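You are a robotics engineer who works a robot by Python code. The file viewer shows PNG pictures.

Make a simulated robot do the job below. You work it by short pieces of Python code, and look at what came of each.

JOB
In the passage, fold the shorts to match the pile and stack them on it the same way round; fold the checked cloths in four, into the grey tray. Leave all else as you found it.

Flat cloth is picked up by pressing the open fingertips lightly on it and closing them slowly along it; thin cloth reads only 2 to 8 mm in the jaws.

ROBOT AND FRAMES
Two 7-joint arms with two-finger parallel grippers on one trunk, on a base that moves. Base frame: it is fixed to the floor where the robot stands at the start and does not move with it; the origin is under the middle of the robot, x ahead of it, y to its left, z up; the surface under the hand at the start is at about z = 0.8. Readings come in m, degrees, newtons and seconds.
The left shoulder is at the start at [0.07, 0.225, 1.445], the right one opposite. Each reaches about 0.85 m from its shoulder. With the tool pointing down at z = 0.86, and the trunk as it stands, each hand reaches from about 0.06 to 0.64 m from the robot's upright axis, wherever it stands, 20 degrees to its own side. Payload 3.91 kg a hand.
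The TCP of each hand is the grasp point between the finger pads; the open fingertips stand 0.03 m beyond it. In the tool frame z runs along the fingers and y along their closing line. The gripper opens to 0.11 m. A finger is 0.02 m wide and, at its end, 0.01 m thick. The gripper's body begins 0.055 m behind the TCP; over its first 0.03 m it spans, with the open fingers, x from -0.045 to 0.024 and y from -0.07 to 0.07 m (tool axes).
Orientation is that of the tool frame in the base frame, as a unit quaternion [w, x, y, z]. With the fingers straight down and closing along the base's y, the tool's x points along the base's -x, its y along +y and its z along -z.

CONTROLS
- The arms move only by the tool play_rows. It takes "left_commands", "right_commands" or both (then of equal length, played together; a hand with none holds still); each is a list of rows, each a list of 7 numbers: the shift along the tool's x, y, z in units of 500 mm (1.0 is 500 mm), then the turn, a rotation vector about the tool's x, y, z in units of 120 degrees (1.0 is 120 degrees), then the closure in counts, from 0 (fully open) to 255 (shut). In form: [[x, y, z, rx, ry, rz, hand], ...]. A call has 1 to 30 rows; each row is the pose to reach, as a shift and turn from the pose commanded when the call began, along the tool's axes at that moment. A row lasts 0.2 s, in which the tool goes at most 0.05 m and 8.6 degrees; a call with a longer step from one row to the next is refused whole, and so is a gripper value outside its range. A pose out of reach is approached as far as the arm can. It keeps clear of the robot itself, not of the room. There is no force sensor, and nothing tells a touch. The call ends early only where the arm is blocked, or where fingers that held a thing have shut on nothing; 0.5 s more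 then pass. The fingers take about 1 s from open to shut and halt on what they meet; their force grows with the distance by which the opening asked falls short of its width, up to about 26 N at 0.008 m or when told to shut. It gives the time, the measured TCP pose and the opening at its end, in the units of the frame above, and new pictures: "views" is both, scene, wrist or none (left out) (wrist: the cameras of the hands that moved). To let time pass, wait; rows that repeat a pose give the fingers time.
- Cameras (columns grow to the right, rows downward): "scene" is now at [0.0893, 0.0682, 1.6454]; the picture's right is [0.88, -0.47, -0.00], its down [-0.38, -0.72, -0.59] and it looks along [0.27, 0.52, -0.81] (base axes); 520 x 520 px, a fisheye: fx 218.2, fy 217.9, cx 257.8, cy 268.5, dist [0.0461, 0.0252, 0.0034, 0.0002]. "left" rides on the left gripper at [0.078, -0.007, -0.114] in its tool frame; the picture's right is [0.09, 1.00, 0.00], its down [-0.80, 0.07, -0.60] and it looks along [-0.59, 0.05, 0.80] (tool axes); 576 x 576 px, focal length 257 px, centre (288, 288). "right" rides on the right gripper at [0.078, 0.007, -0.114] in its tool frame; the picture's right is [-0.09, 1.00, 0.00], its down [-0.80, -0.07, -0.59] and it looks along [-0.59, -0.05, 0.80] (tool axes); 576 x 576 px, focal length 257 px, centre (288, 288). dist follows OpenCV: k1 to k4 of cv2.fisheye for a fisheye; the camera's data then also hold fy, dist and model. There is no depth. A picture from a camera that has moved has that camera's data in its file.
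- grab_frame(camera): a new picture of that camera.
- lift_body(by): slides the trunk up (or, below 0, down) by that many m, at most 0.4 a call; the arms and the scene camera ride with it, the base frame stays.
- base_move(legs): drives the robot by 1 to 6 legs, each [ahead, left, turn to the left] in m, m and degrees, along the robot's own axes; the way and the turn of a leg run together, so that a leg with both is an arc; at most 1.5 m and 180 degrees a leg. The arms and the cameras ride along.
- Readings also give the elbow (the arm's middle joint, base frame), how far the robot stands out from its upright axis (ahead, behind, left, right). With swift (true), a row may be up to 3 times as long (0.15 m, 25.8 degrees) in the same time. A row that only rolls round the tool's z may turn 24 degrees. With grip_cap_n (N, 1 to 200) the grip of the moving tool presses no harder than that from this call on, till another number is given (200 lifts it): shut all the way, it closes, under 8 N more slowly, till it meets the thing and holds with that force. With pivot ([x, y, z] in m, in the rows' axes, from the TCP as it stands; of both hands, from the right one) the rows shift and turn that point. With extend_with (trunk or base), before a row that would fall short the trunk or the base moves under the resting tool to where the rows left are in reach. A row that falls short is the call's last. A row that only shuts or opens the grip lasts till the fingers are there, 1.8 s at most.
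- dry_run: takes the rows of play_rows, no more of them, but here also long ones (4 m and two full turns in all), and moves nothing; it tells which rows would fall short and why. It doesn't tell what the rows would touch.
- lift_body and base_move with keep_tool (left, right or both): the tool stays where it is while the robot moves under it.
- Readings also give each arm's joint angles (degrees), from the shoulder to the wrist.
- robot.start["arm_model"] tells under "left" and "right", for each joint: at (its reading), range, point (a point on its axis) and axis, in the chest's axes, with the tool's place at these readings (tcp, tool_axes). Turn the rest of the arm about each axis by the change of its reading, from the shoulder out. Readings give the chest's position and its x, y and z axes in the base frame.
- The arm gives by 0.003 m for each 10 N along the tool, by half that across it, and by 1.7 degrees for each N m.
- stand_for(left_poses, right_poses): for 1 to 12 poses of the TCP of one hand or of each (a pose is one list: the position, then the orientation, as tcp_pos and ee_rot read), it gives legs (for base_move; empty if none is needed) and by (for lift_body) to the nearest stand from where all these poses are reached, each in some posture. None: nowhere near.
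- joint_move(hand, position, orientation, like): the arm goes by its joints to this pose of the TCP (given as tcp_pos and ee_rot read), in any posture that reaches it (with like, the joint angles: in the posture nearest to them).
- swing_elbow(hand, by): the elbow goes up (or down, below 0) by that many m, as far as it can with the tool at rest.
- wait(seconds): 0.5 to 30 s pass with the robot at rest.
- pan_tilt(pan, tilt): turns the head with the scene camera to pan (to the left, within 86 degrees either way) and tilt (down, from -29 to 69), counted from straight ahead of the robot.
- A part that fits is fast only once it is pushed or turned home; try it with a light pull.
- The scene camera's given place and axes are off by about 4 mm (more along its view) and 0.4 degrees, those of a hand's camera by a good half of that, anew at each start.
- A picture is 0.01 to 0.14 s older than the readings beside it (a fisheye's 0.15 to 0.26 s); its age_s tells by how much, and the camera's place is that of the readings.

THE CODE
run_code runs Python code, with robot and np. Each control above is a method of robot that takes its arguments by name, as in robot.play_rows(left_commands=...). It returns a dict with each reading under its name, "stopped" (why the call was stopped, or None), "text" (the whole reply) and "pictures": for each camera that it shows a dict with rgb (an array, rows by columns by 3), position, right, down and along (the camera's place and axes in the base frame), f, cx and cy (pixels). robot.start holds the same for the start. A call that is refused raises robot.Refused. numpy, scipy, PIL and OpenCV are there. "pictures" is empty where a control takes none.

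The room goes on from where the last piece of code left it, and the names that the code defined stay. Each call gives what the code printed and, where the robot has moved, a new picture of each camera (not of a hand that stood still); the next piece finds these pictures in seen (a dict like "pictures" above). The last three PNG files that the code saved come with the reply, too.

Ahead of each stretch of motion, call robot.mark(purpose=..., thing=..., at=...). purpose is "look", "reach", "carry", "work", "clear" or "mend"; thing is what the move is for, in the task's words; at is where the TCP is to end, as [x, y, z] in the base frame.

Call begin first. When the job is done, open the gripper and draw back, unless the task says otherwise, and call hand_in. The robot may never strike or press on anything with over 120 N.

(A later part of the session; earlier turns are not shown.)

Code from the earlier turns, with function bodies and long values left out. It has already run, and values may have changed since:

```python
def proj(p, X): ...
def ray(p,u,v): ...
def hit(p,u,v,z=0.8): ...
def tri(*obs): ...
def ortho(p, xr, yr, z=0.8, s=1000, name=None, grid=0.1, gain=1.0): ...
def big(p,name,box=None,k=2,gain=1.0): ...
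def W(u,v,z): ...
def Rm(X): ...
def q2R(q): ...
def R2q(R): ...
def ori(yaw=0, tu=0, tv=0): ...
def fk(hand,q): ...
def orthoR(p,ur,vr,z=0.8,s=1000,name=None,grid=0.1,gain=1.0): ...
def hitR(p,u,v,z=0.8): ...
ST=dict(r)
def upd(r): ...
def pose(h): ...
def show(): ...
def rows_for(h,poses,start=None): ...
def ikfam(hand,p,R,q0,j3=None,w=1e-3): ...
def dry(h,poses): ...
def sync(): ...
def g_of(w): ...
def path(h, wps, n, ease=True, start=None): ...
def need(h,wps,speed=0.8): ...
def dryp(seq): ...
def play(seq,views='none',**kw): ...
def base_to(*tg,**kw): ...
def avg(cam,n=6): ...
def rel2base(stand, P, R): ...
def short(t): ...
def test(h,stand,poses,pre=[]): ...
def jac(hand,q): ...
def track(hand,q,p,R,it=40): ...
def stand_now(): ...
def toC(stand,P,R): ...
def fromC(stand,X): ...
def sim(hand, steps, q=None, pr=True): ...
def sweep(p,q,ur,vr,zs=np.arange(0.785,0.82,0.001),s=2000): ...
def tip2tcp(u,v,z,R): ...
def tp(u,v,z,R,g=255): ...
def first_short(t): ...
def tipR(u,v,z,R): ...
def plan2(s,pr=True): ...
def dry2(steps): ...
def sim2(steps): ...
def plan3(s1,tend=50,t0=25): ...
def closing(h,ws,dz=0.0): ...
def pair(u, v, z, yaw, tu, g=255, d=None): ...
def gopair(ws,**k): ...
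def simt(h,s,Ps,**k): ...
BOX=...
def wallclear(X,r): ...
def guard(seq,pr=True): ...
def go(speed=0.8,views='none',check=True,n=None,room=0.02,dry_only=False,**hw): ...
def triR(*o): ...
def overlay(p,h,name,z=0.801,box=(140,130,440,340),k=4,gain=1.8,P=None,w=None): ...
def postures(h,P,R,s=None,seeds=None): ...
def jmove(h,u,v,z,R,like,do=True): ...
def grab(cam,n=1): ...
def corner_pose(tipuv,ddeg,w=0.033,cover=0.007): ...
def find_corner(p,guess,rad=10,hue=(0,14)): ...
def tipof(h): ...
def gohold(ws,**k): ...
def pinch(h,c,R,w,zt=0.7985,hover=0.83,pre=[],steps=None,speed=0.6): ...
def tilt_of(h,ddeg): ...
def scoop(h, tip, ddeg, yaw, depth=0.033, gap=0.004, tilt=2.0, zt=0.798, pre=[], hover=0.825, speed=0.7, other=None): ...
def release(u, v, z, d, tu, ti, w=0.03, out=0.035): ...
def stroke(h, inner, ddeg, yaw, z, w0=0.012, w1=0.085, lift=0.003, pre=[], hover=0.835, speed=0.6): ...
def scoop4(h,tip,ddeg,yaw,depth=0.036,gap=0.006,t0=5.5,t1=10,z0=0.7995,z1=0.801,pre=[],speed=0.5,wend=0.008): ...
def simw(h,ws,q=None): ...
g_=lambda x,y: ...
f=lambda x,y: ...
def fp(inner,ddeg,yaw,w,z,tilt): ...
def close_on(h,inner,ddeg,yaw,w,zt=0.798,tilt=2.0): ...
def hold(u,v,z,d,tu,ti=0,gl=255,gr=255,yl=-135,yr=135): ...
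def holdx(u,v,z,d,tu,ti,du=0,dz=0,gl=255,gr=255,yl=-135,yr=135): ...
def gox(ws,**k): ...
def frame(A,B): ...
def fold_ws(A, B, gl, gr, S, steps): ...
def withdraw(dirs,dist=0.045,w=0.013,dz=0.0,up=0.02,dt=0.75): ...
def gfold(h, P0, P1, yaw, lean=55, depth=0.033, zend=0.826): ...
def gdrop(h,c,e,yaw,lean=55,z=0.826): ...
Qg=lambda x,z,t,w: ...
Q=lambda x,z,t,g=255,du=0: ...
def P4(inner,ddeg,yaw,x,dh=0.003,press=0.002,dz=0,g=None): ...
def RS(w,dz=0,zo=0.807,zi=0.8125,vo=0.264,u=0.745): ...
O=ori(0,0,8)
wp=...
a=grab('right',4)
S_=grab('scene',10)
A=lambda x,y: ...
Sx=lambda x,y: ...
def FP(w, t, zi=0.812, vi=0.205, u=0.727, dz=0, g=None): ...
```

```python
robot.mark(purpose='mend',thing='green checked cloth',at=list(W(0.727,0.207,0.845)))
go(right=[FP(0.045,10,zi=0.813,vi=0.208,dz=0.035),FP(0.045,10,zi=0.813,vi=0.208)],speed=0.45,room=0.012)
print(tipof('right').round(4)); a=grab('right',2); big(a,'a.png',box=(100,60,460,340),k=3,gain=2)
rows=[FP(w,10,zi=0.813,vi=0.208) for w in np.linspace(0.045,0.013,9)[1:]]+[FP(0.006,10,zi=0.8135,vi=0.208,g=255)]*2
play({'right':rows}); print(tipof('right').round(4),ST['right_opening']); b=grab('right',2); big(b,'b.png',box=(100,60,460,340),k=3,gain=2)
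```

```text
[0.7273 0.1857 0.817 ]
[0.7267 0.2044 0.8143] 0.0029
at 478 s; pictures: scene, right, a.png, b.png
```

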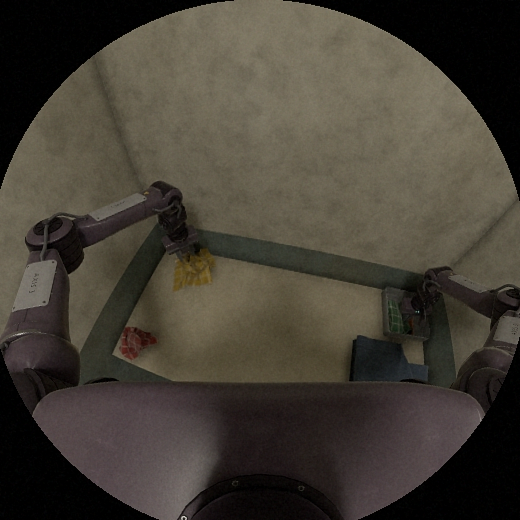

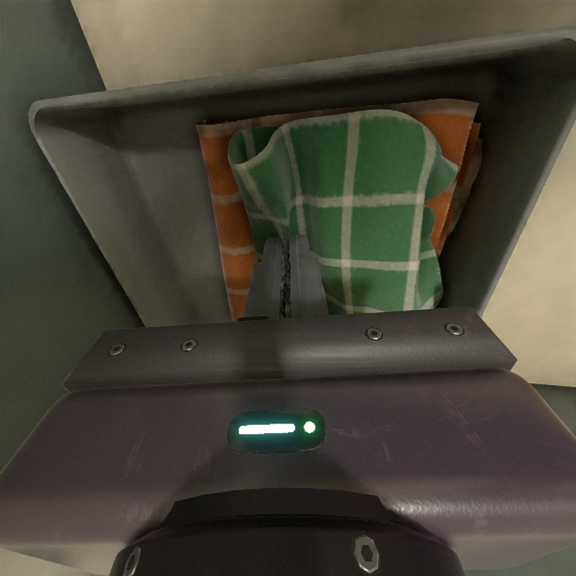

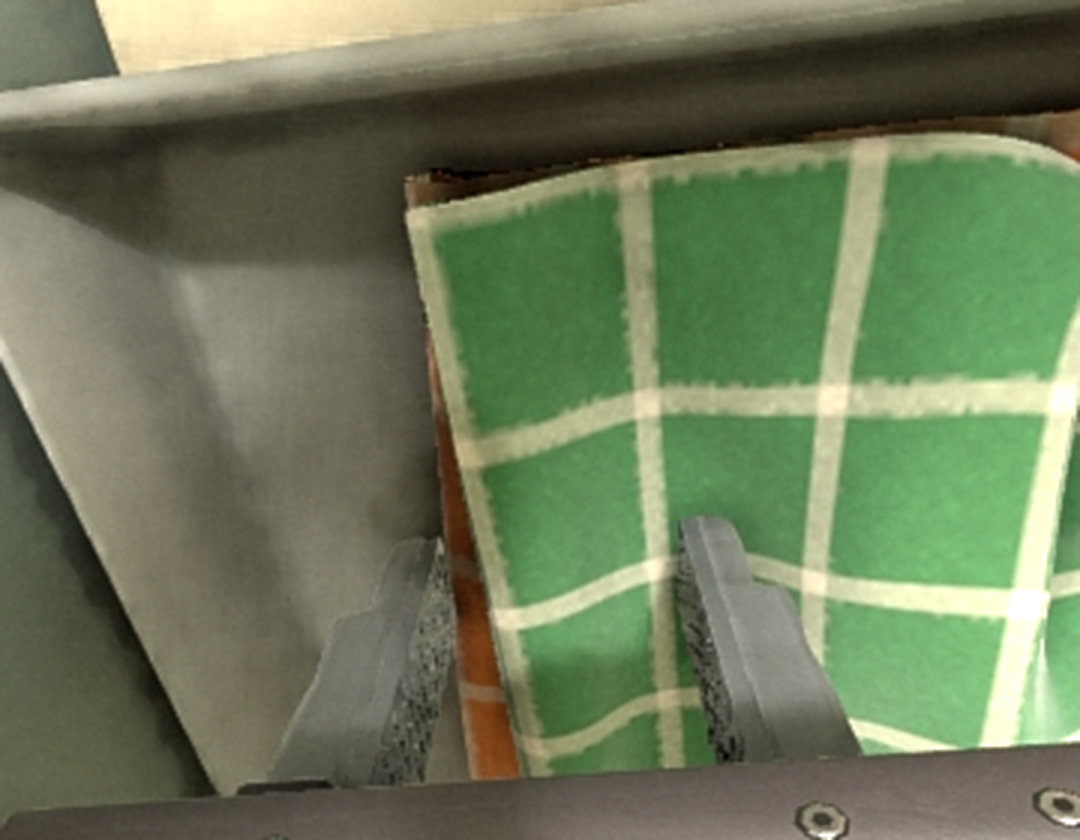

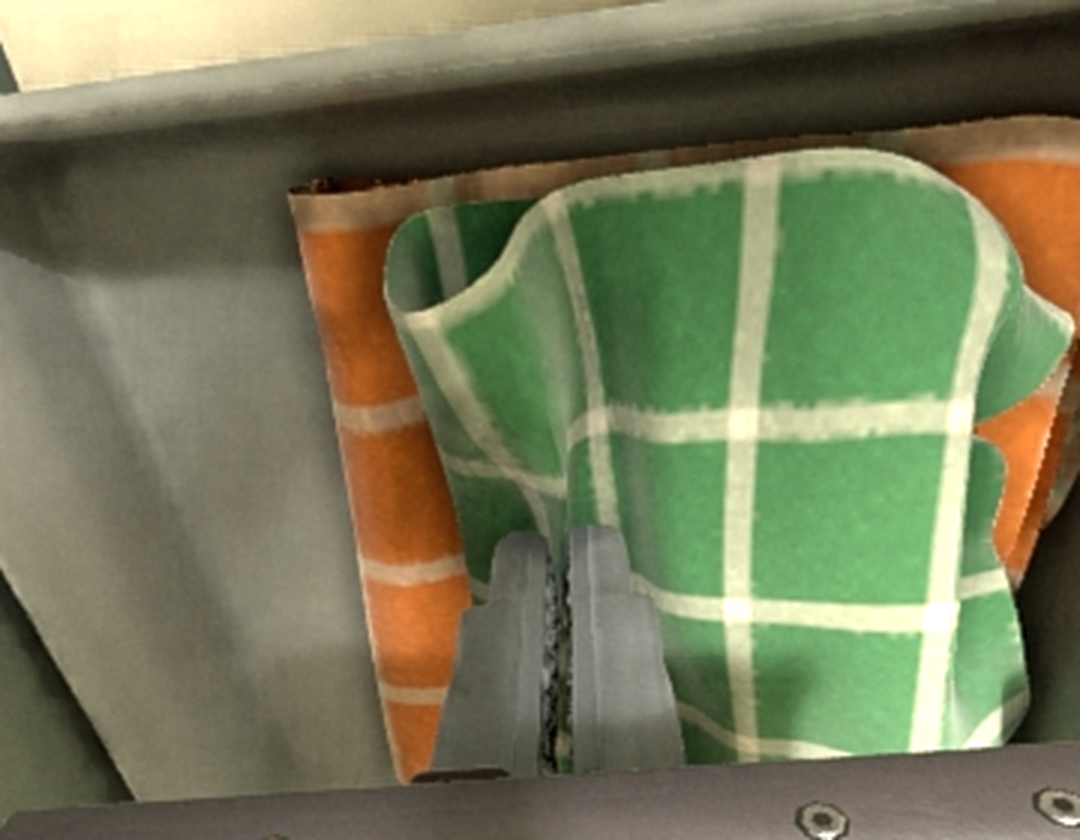

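```python
robot.mark(purpose='mend',thing='green checked cloth',at=list(W(0.735,0.262,0.985)))
go(right=[tp(0.727,0.203,0.845,ori(0,0,-9)),tp(0.729,0.215,0.895,ori(0,0,-4)),tp(0.733,0.245,0.935,ori(0,0,0)),tp(0.735,0.262,0.955,ori(0,0,3))],speed=0.5)
print(ST['right_opening']); a=grab('right',3); big(a,'a.png',box=(130,60,430,330),k=3.6,gain=2)
S_=grab('scene',10); big(S_,'b.png',box=(370,270,440,345),k=14,gain=2.3)
```

```text
0.0029
at 481 s; pictures: scene, right, a.png, b.png
```

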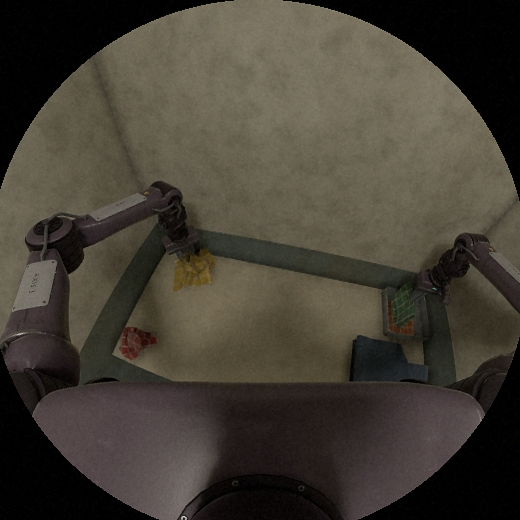

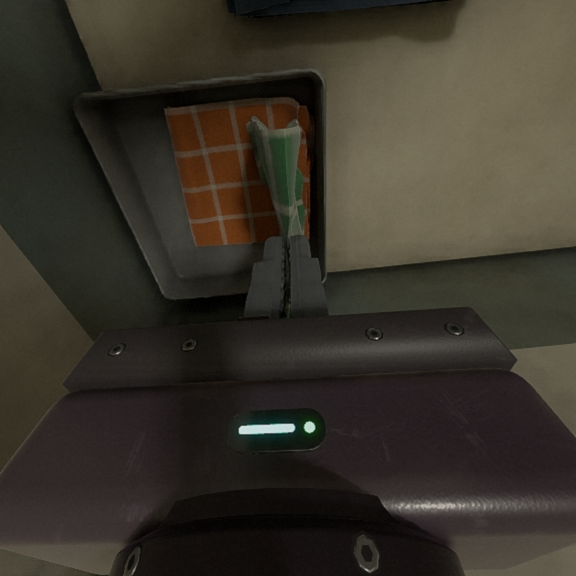

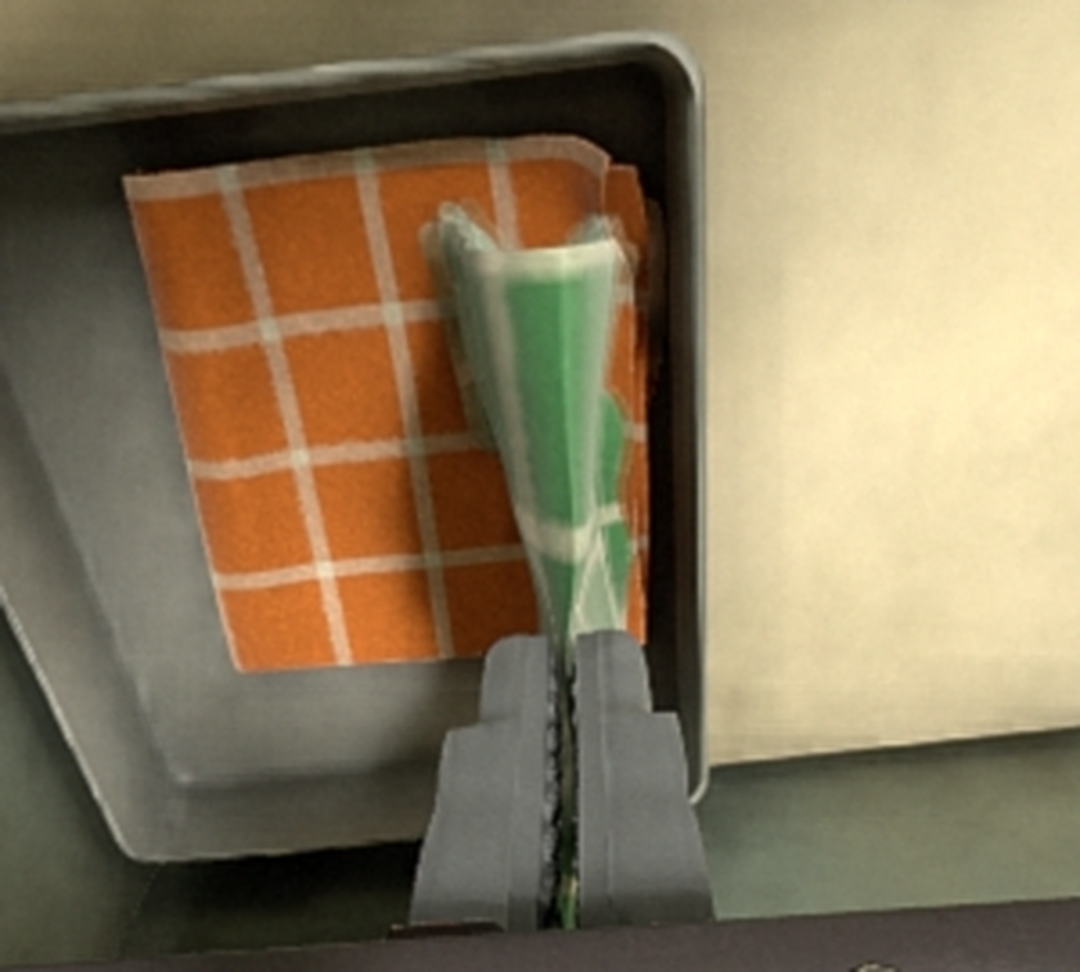

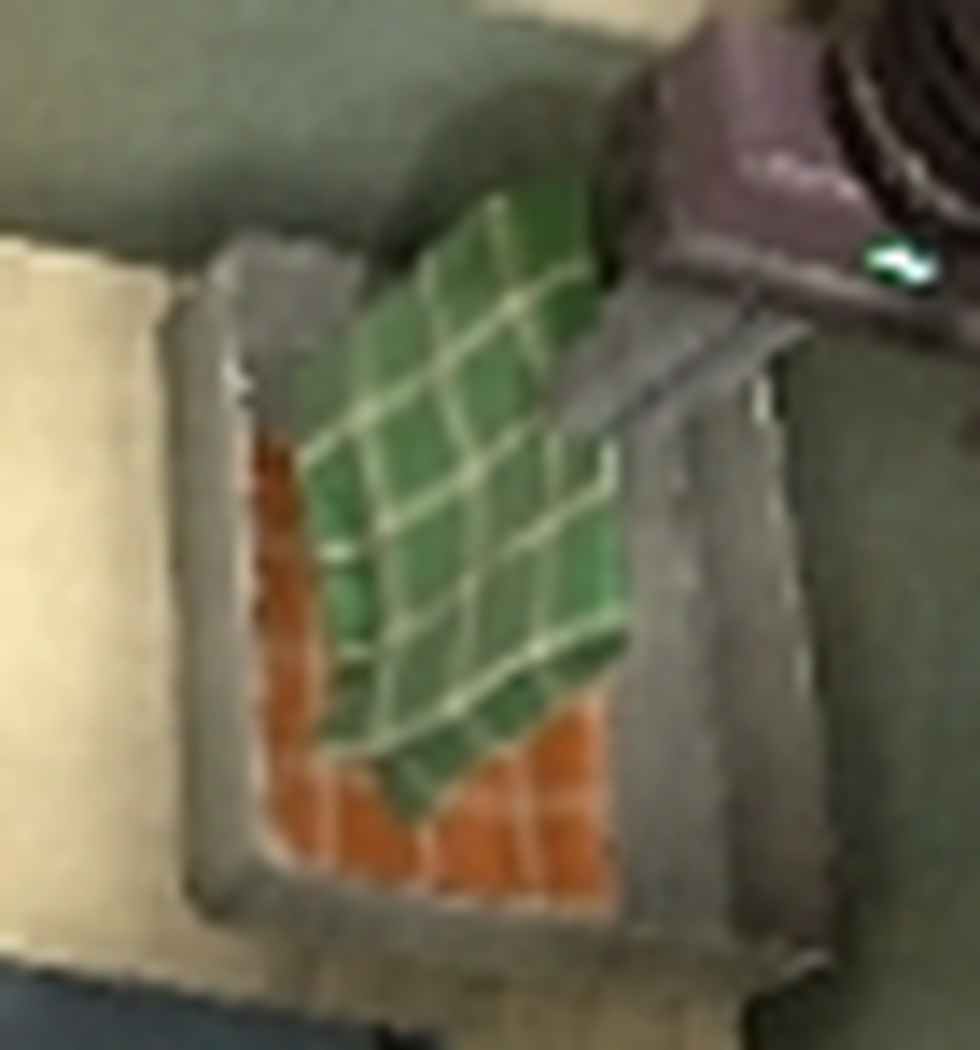

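```python
robot.mark(purpose='carry',thing='green checked cloth',at=list(W(0.735,0.2,0.89)))
u0=0.735
wp=[tp(u0,0.275,0.99,ori(0,0,3)),tp(u0,0.335,0.992,ori(0,0,4)),tp(u0,0.352,0.965,ori(0,0,5)),tp(u0,0.325,0.94,ori(0,0,6)),tp(u0,0.28,0.912,ori(0,0,5)),tp(u0,0.235,0.882,ori(0,0,-2)),tp(u0,0.205,0.862,ori(0,0,-10))]
go(right=wp,speed=0.45)
print(ST['right_opening']); a=grab('right',3); big(a,'a.png',box=(130,30,530,330),k=2.8,gain=2)
S_=grab('scene',10); big(S_,'b.png',box=(370,270,440,345),k=14,gain=2.3)
```

```text
0.0029
at 485 s; pictures: scene, right, a.png, b.png
```

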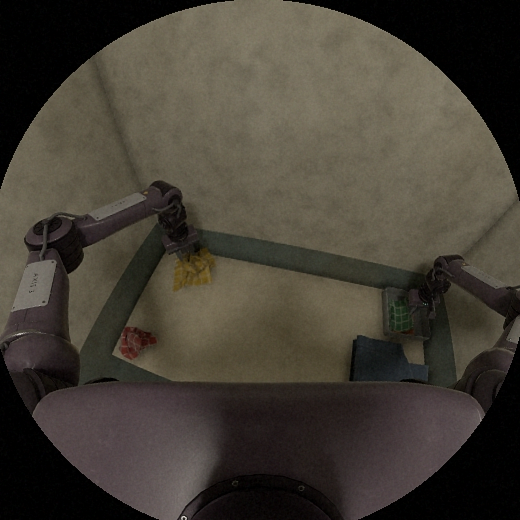

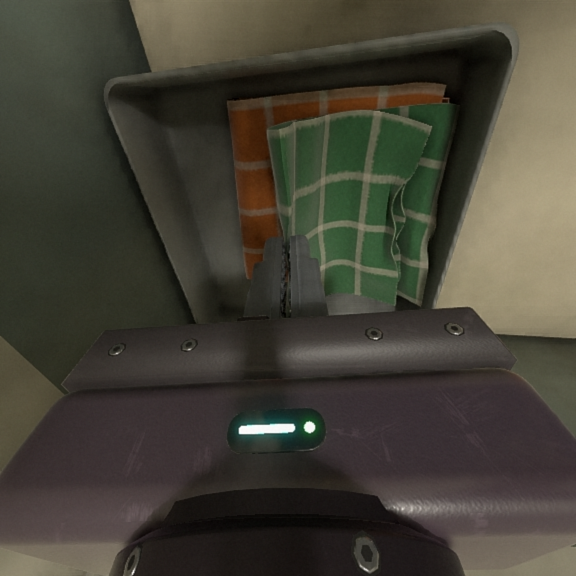

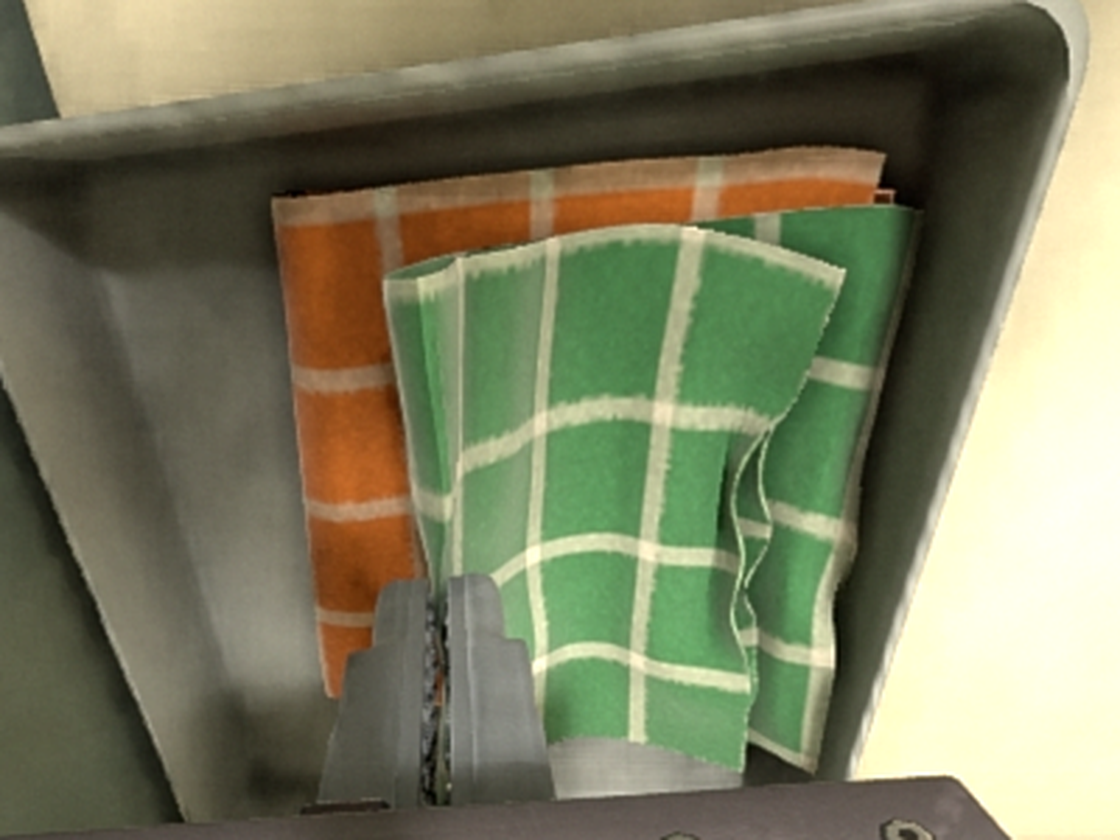

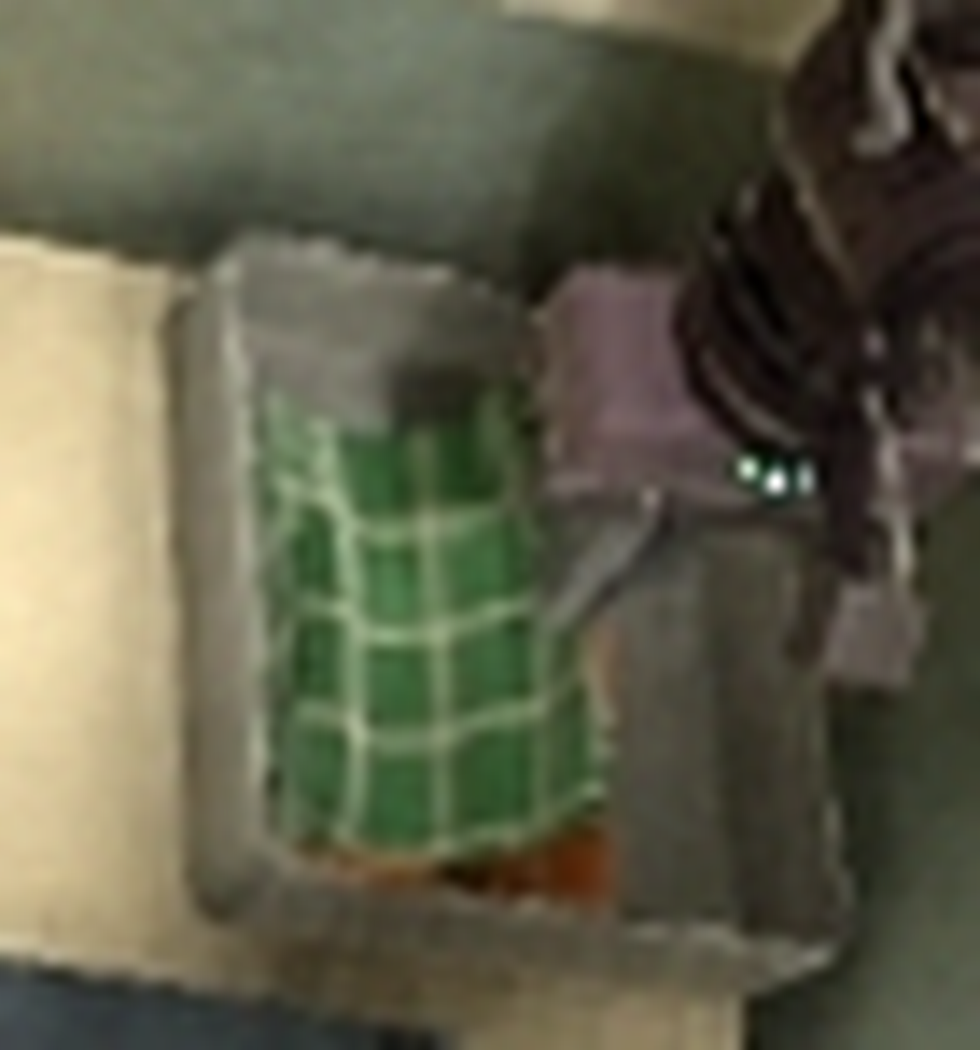

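```python
robot.mark(purpose='carry',thing='green checked cloth',at=list(W(0.735,0.183,0.85)))
go(right=[tp(u0,0.187,0.842,ori(0,0,-13)),tp(u0,0.175,0.82,ori(0,0,-16))],speed=0.3,room=0.012)
print(ST['right_opening']); a=grab('right',3); big(a,'a.png',box=(130,0,576,330),k=2.6,gain=2)
orthoR(a,(0.62,0.86),(0.10,0.32),z=0.814,s=4000,name='c.png',gain=1.9,grid=0.05)
```

```text
0.0029
at 486 s; pictures: scene, right, a.png, c.png
```

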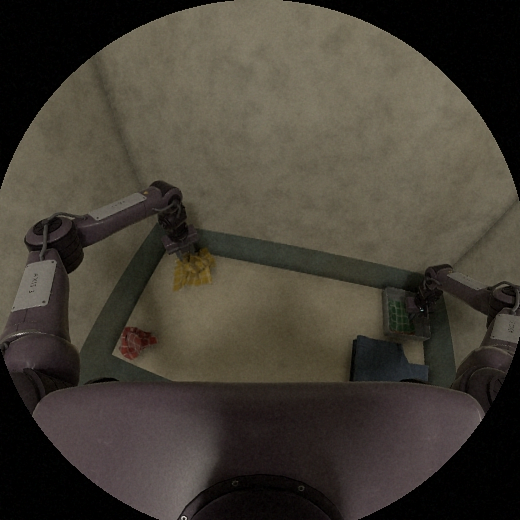

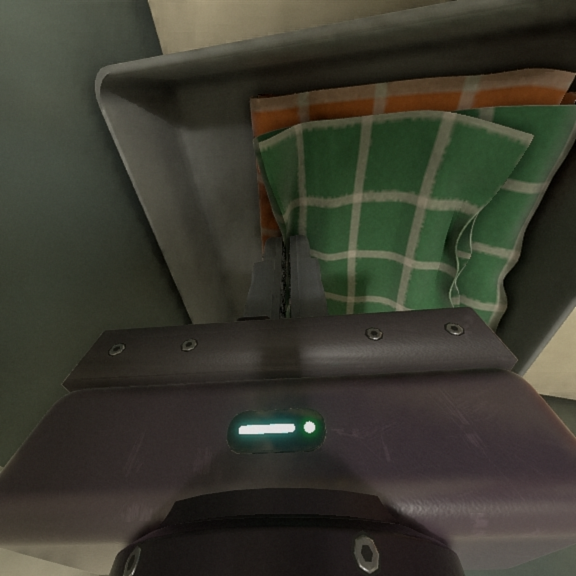

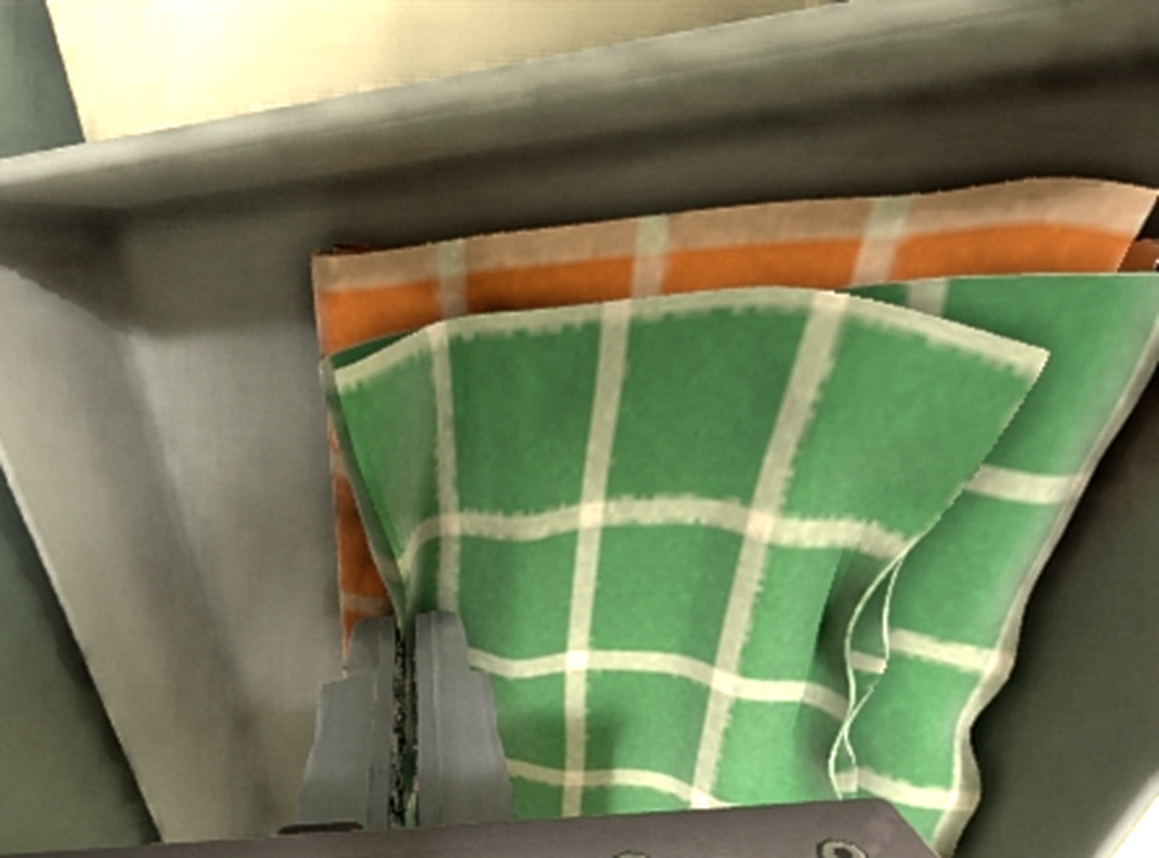

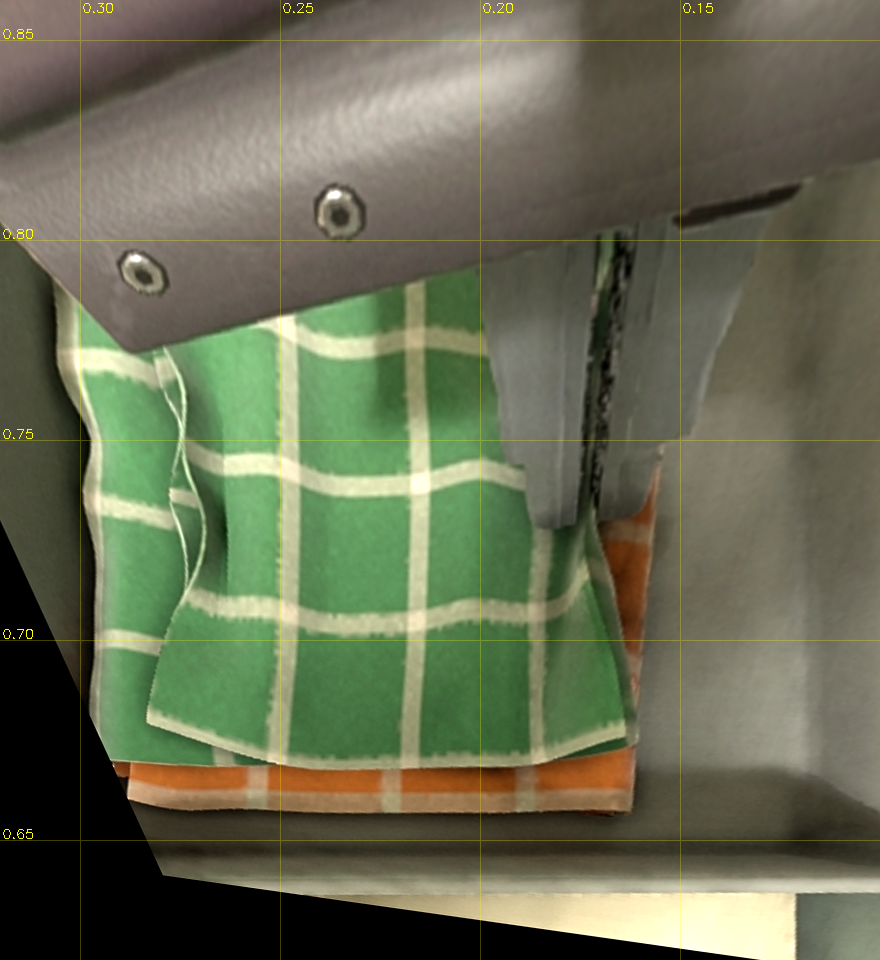

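```python
robot.mark(purpose='clear',thing='green checked cloth',at=list(W(0.72,0.40,1.0)))
rows=[tp(u0,0.177,0.821,ori(0,0,-16),g_of(0.012)),tp(u0,0.178,0.822,ori(0,0,-16),g_of(0.018)),tp(u0,0.178,0.824,ori(0,0,-16),g_of(0.02)),tp(u0,0.178,0.834,ori(0,0,-16),g_of(0.02)),tp(u0,0.181,0.85,ori(0,0,-15),g_of(0.02))]
print(guard({'right':rows})); play({'right':rows})
go(right=[tp(u0,0.195,0.885,ori(0,0,-12),g_of(0.025)),tp(0.745,0.25,0.92,ori(10,0,-8),g_of(0.035))],speed=0.7,room=0.012)
a=grab('right',3); big(a,'a.png',box=(100,30,450,330),k=3,gain=2)
orthoR(a,(0.62,0.86),(0.10,0.32),z=0.816,s=4000,name='b.png',gain=1.9,grid=0.05)
LY=grab('left',3); orthoR(LY,(0.58,0.88),(0.95,1.28),z=0.803,s=3200,name='c.png',gain=1.3,grid=0.05)
```

```text
right least wall room 0.020 hand row 0 end q [  75   67 -116   62  -55   -3  104]
0.02033454804907102
at 489 s; pictures: scene, right, a.png, b.png, c.png
```

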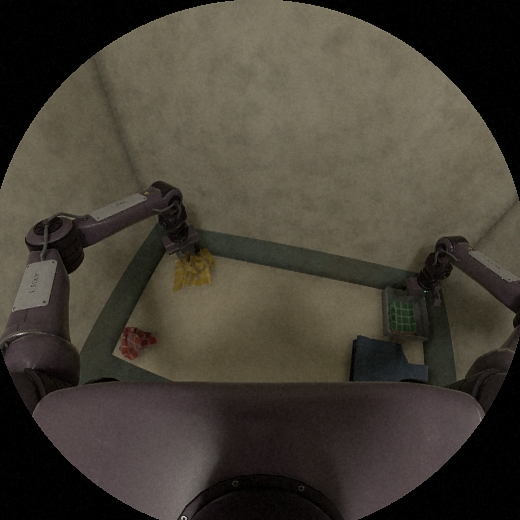

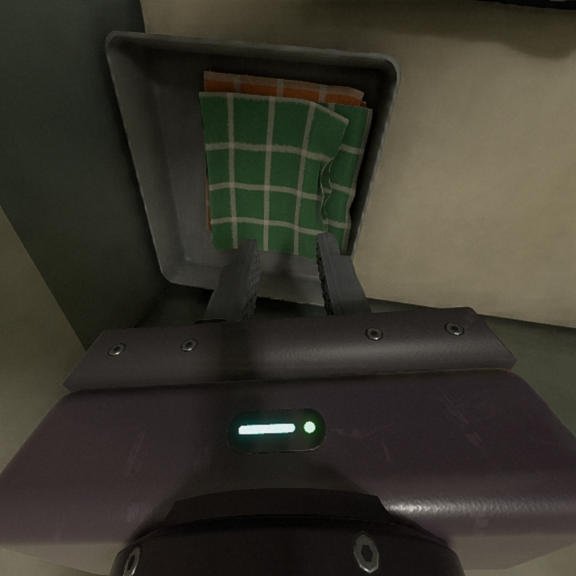

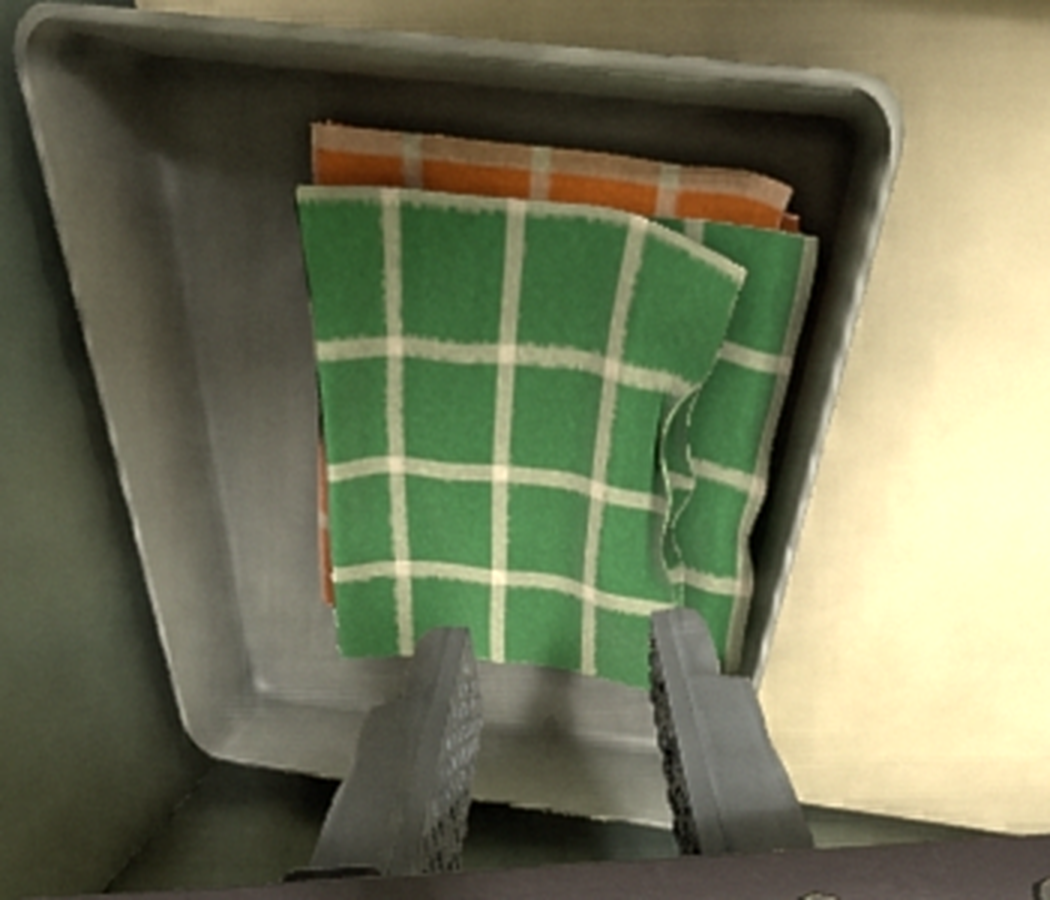

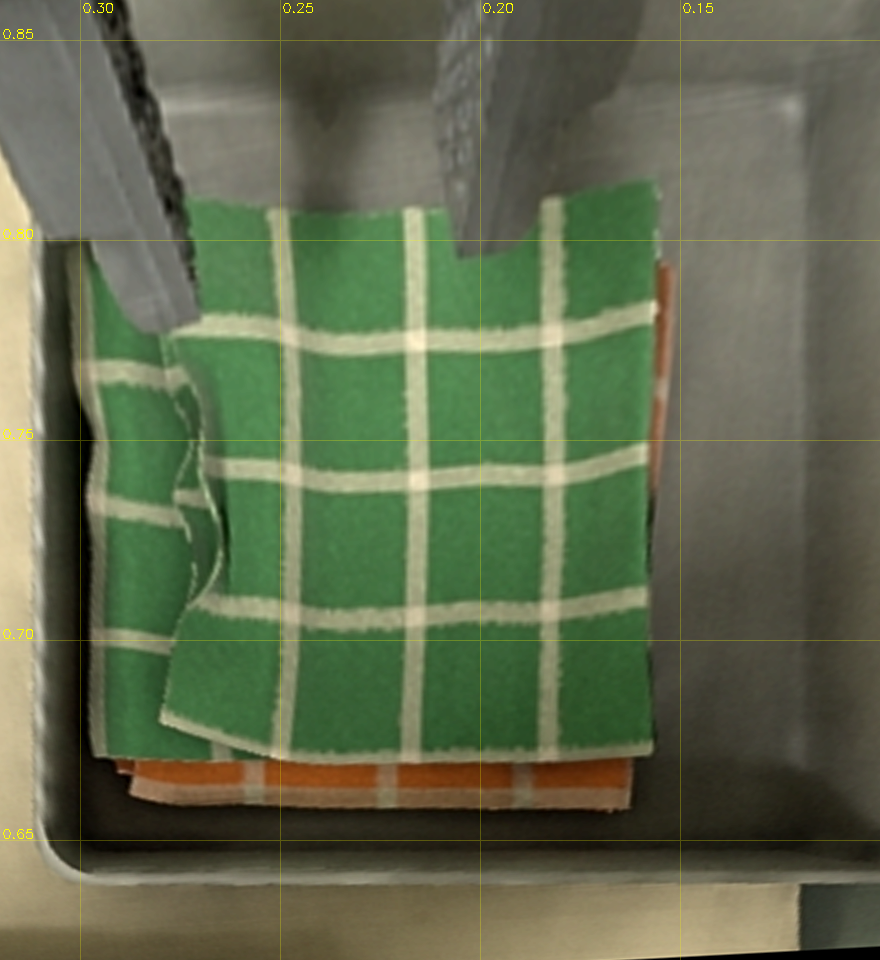

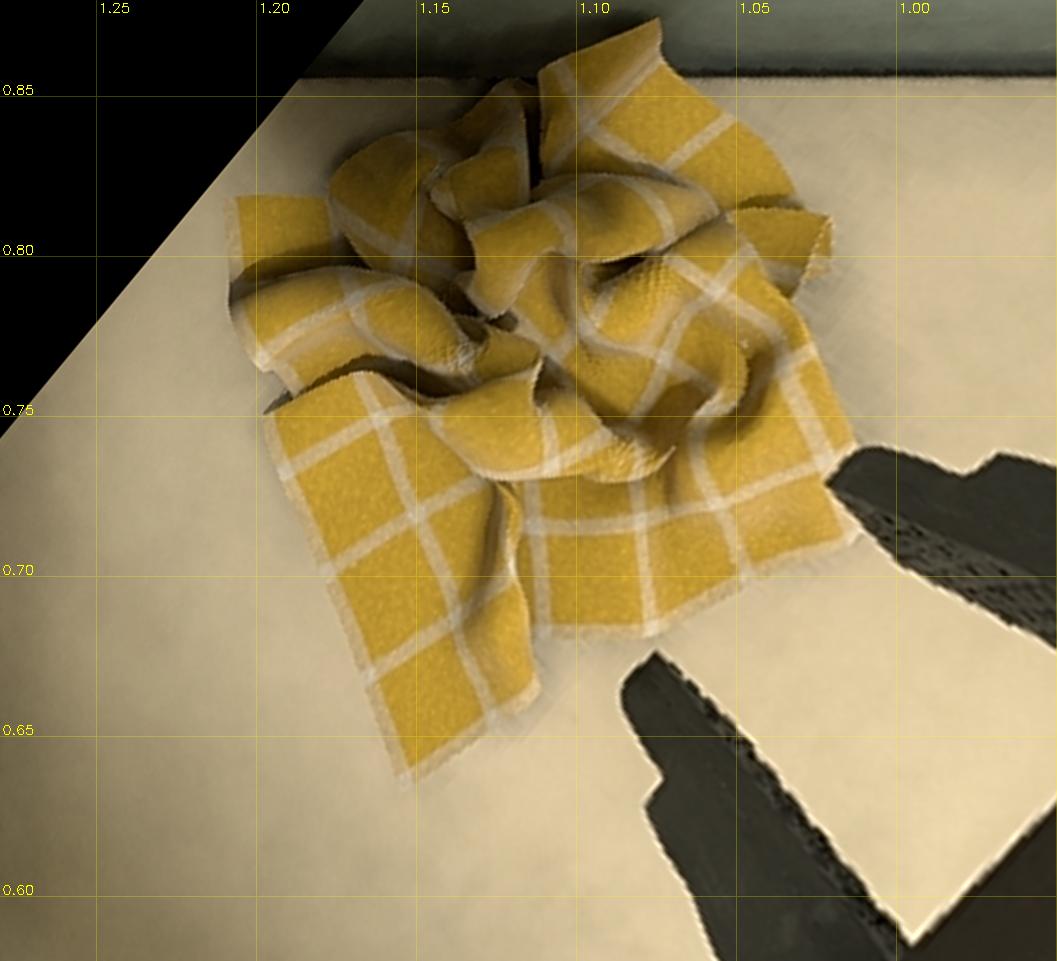

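```python
print({h:[j['range'] for j in robot.start['arm_model'][h]['joints']] if 'joints' in robot.start['arm_model'][h] else robot.start['arm_model'][h].keys() for h in('left',)})
robot.mark(purpose='reach',thing='yellow checked cloth',at=list(W(0.645,1.15,0.885)))
go(left=[tp(0.68,1.12,0.91,ori(-122,3,2),g_of(0.037)),tp(0.645,1.15,0.855,ori(-112,2,-1),g_of(0.037))],
   right=[tp(0.72,0.34,0.97,ori(55,0,-2),g_of(0.037)),tp(0.62,0.48,0.98,ori(135,0,3),g_of(0.037))],speed=0.9)
show(); L2=grab('left',3); orthoR(L2,(0.58,0.88),(0.95,1.28),z=0.803,s=3200,name='a.png',gain=1.3,grid=0.05); big(L2,'b.png',k=1.8,gain=1.3)
```

```text
{'left': dict_keys(['at', 'range', 'point', 'axis', 'slides', 'tcp', 'tool_axes'])}
left room [0.6435 1.1508 0.8847] z [ 0.03 -0.02 -1.  ] x [ 0.37  0.93 -0.  ] open 0.0366 elbow [0.38 1.17 1.28] [72.6, 44.7, -102.3, 64.4, -60.4, -0.3, -14.8]
right room [0.6199 0.4782 1.0099] z [-0.    0.06 -1.  ] x [ 0.7  -0.71 -0.04] open 0.0376 elbow [0.47 0.23 1.35] [95.6, 77.0, -113.4, 123.1, -71.3, -7.0, 13.0]
base [0.199 0.692] 13.8 chest z 1.3546 out [0.6, 0.26, 0.49, 0.58] stopped None t 494.3
at 494 s; pictures: scene, right, left, a.png, b.png
```

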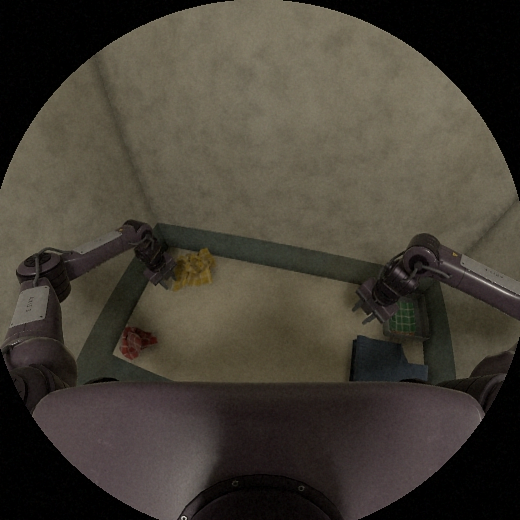

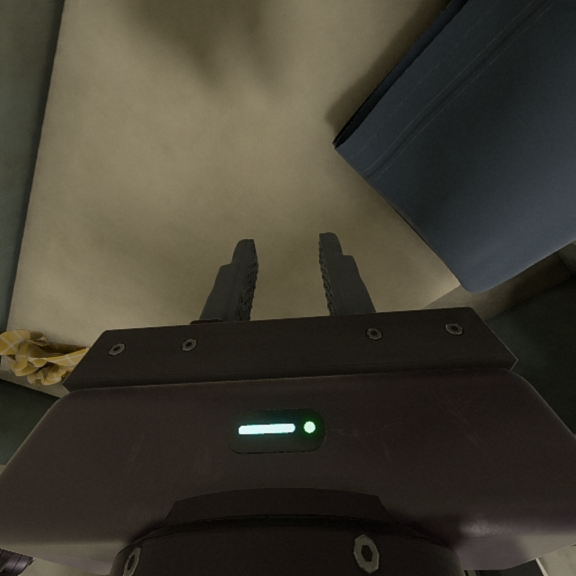

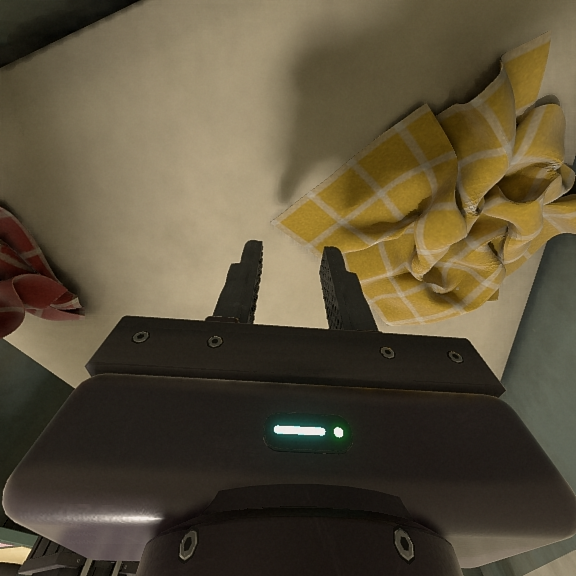

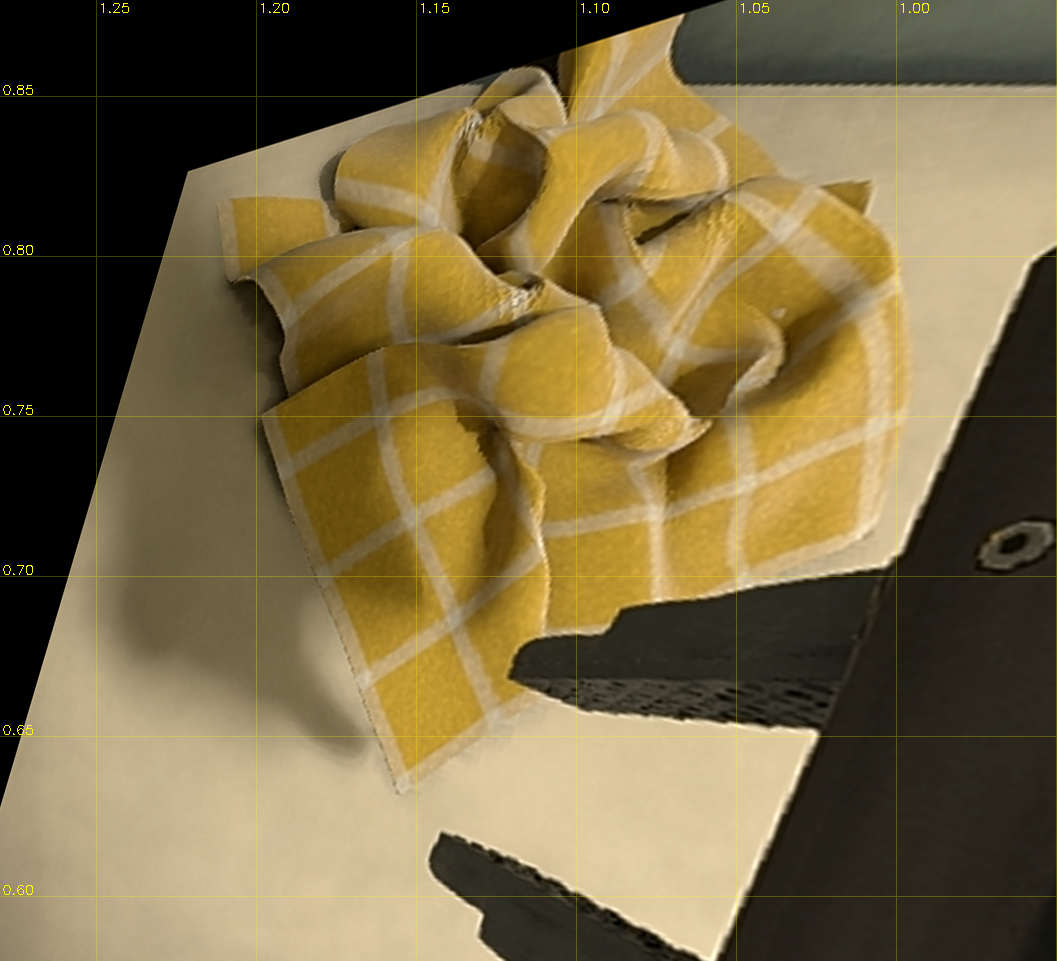

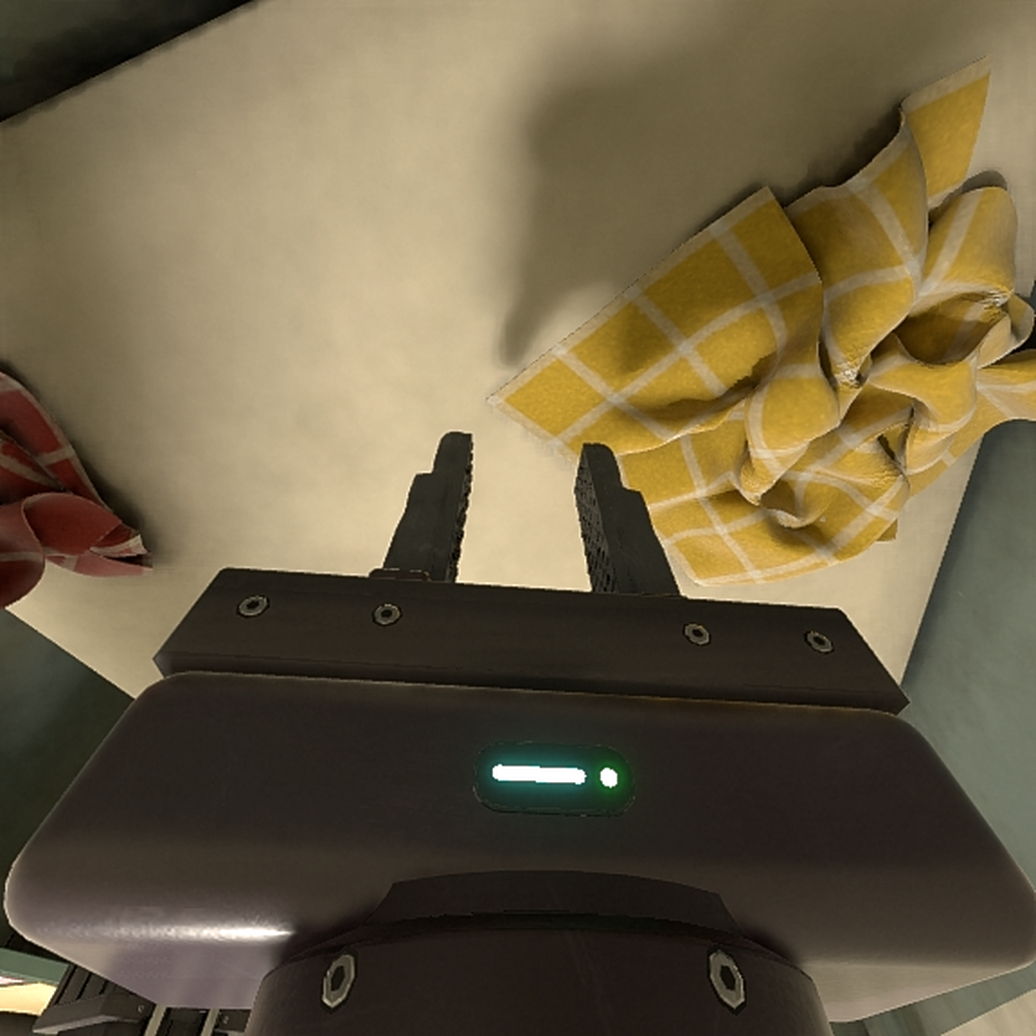

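```python
print(robot.start['arm_model']['left']['range'])
robot.mark(purpose='reach',thing='yellow checked cloth',at=list(W(0.658,1.147,0.83)))
scoop('left',(0.632,1.156),-18,-108,depth=0.03,gap=0.006,tilt=2)
drag=[tp(0.63,1.14,0.812,ori(-108,6,1)),tp(0.56,1.10,0.816,ori(-103,8,3)),tp(0.505,1.02,0.818,ori(-92,6,7)),tp(0.49,0.90,0.818,ori(-80,3,9)),tp(0.495,0.76,0.816,ori(-70,2,10)),tp(0.505,0.64,0.808,ori(-62,2,8))]
go(left=drag,speed=0.7,dry_only=True)
```

```text
[[-66.0, 170.0], [-23.0, 147.0], [-147.0, 147.0], [2.0, 144.0], [-84.0, 84.0], [-115.0, 115.0], [-172.0, 172.0]]
touch [0.6429 1.1524 0.801 ] tilt 2.04 open 0.0366
opening 0.0019 [0.6582 1.1476 0.8012]
   left least wall room 0.044 elbow row 4 end q [  51  -16 -102   63  -80  -38   97]
every row is in reach
at 497 s; pictures: scene, left, a.png
```

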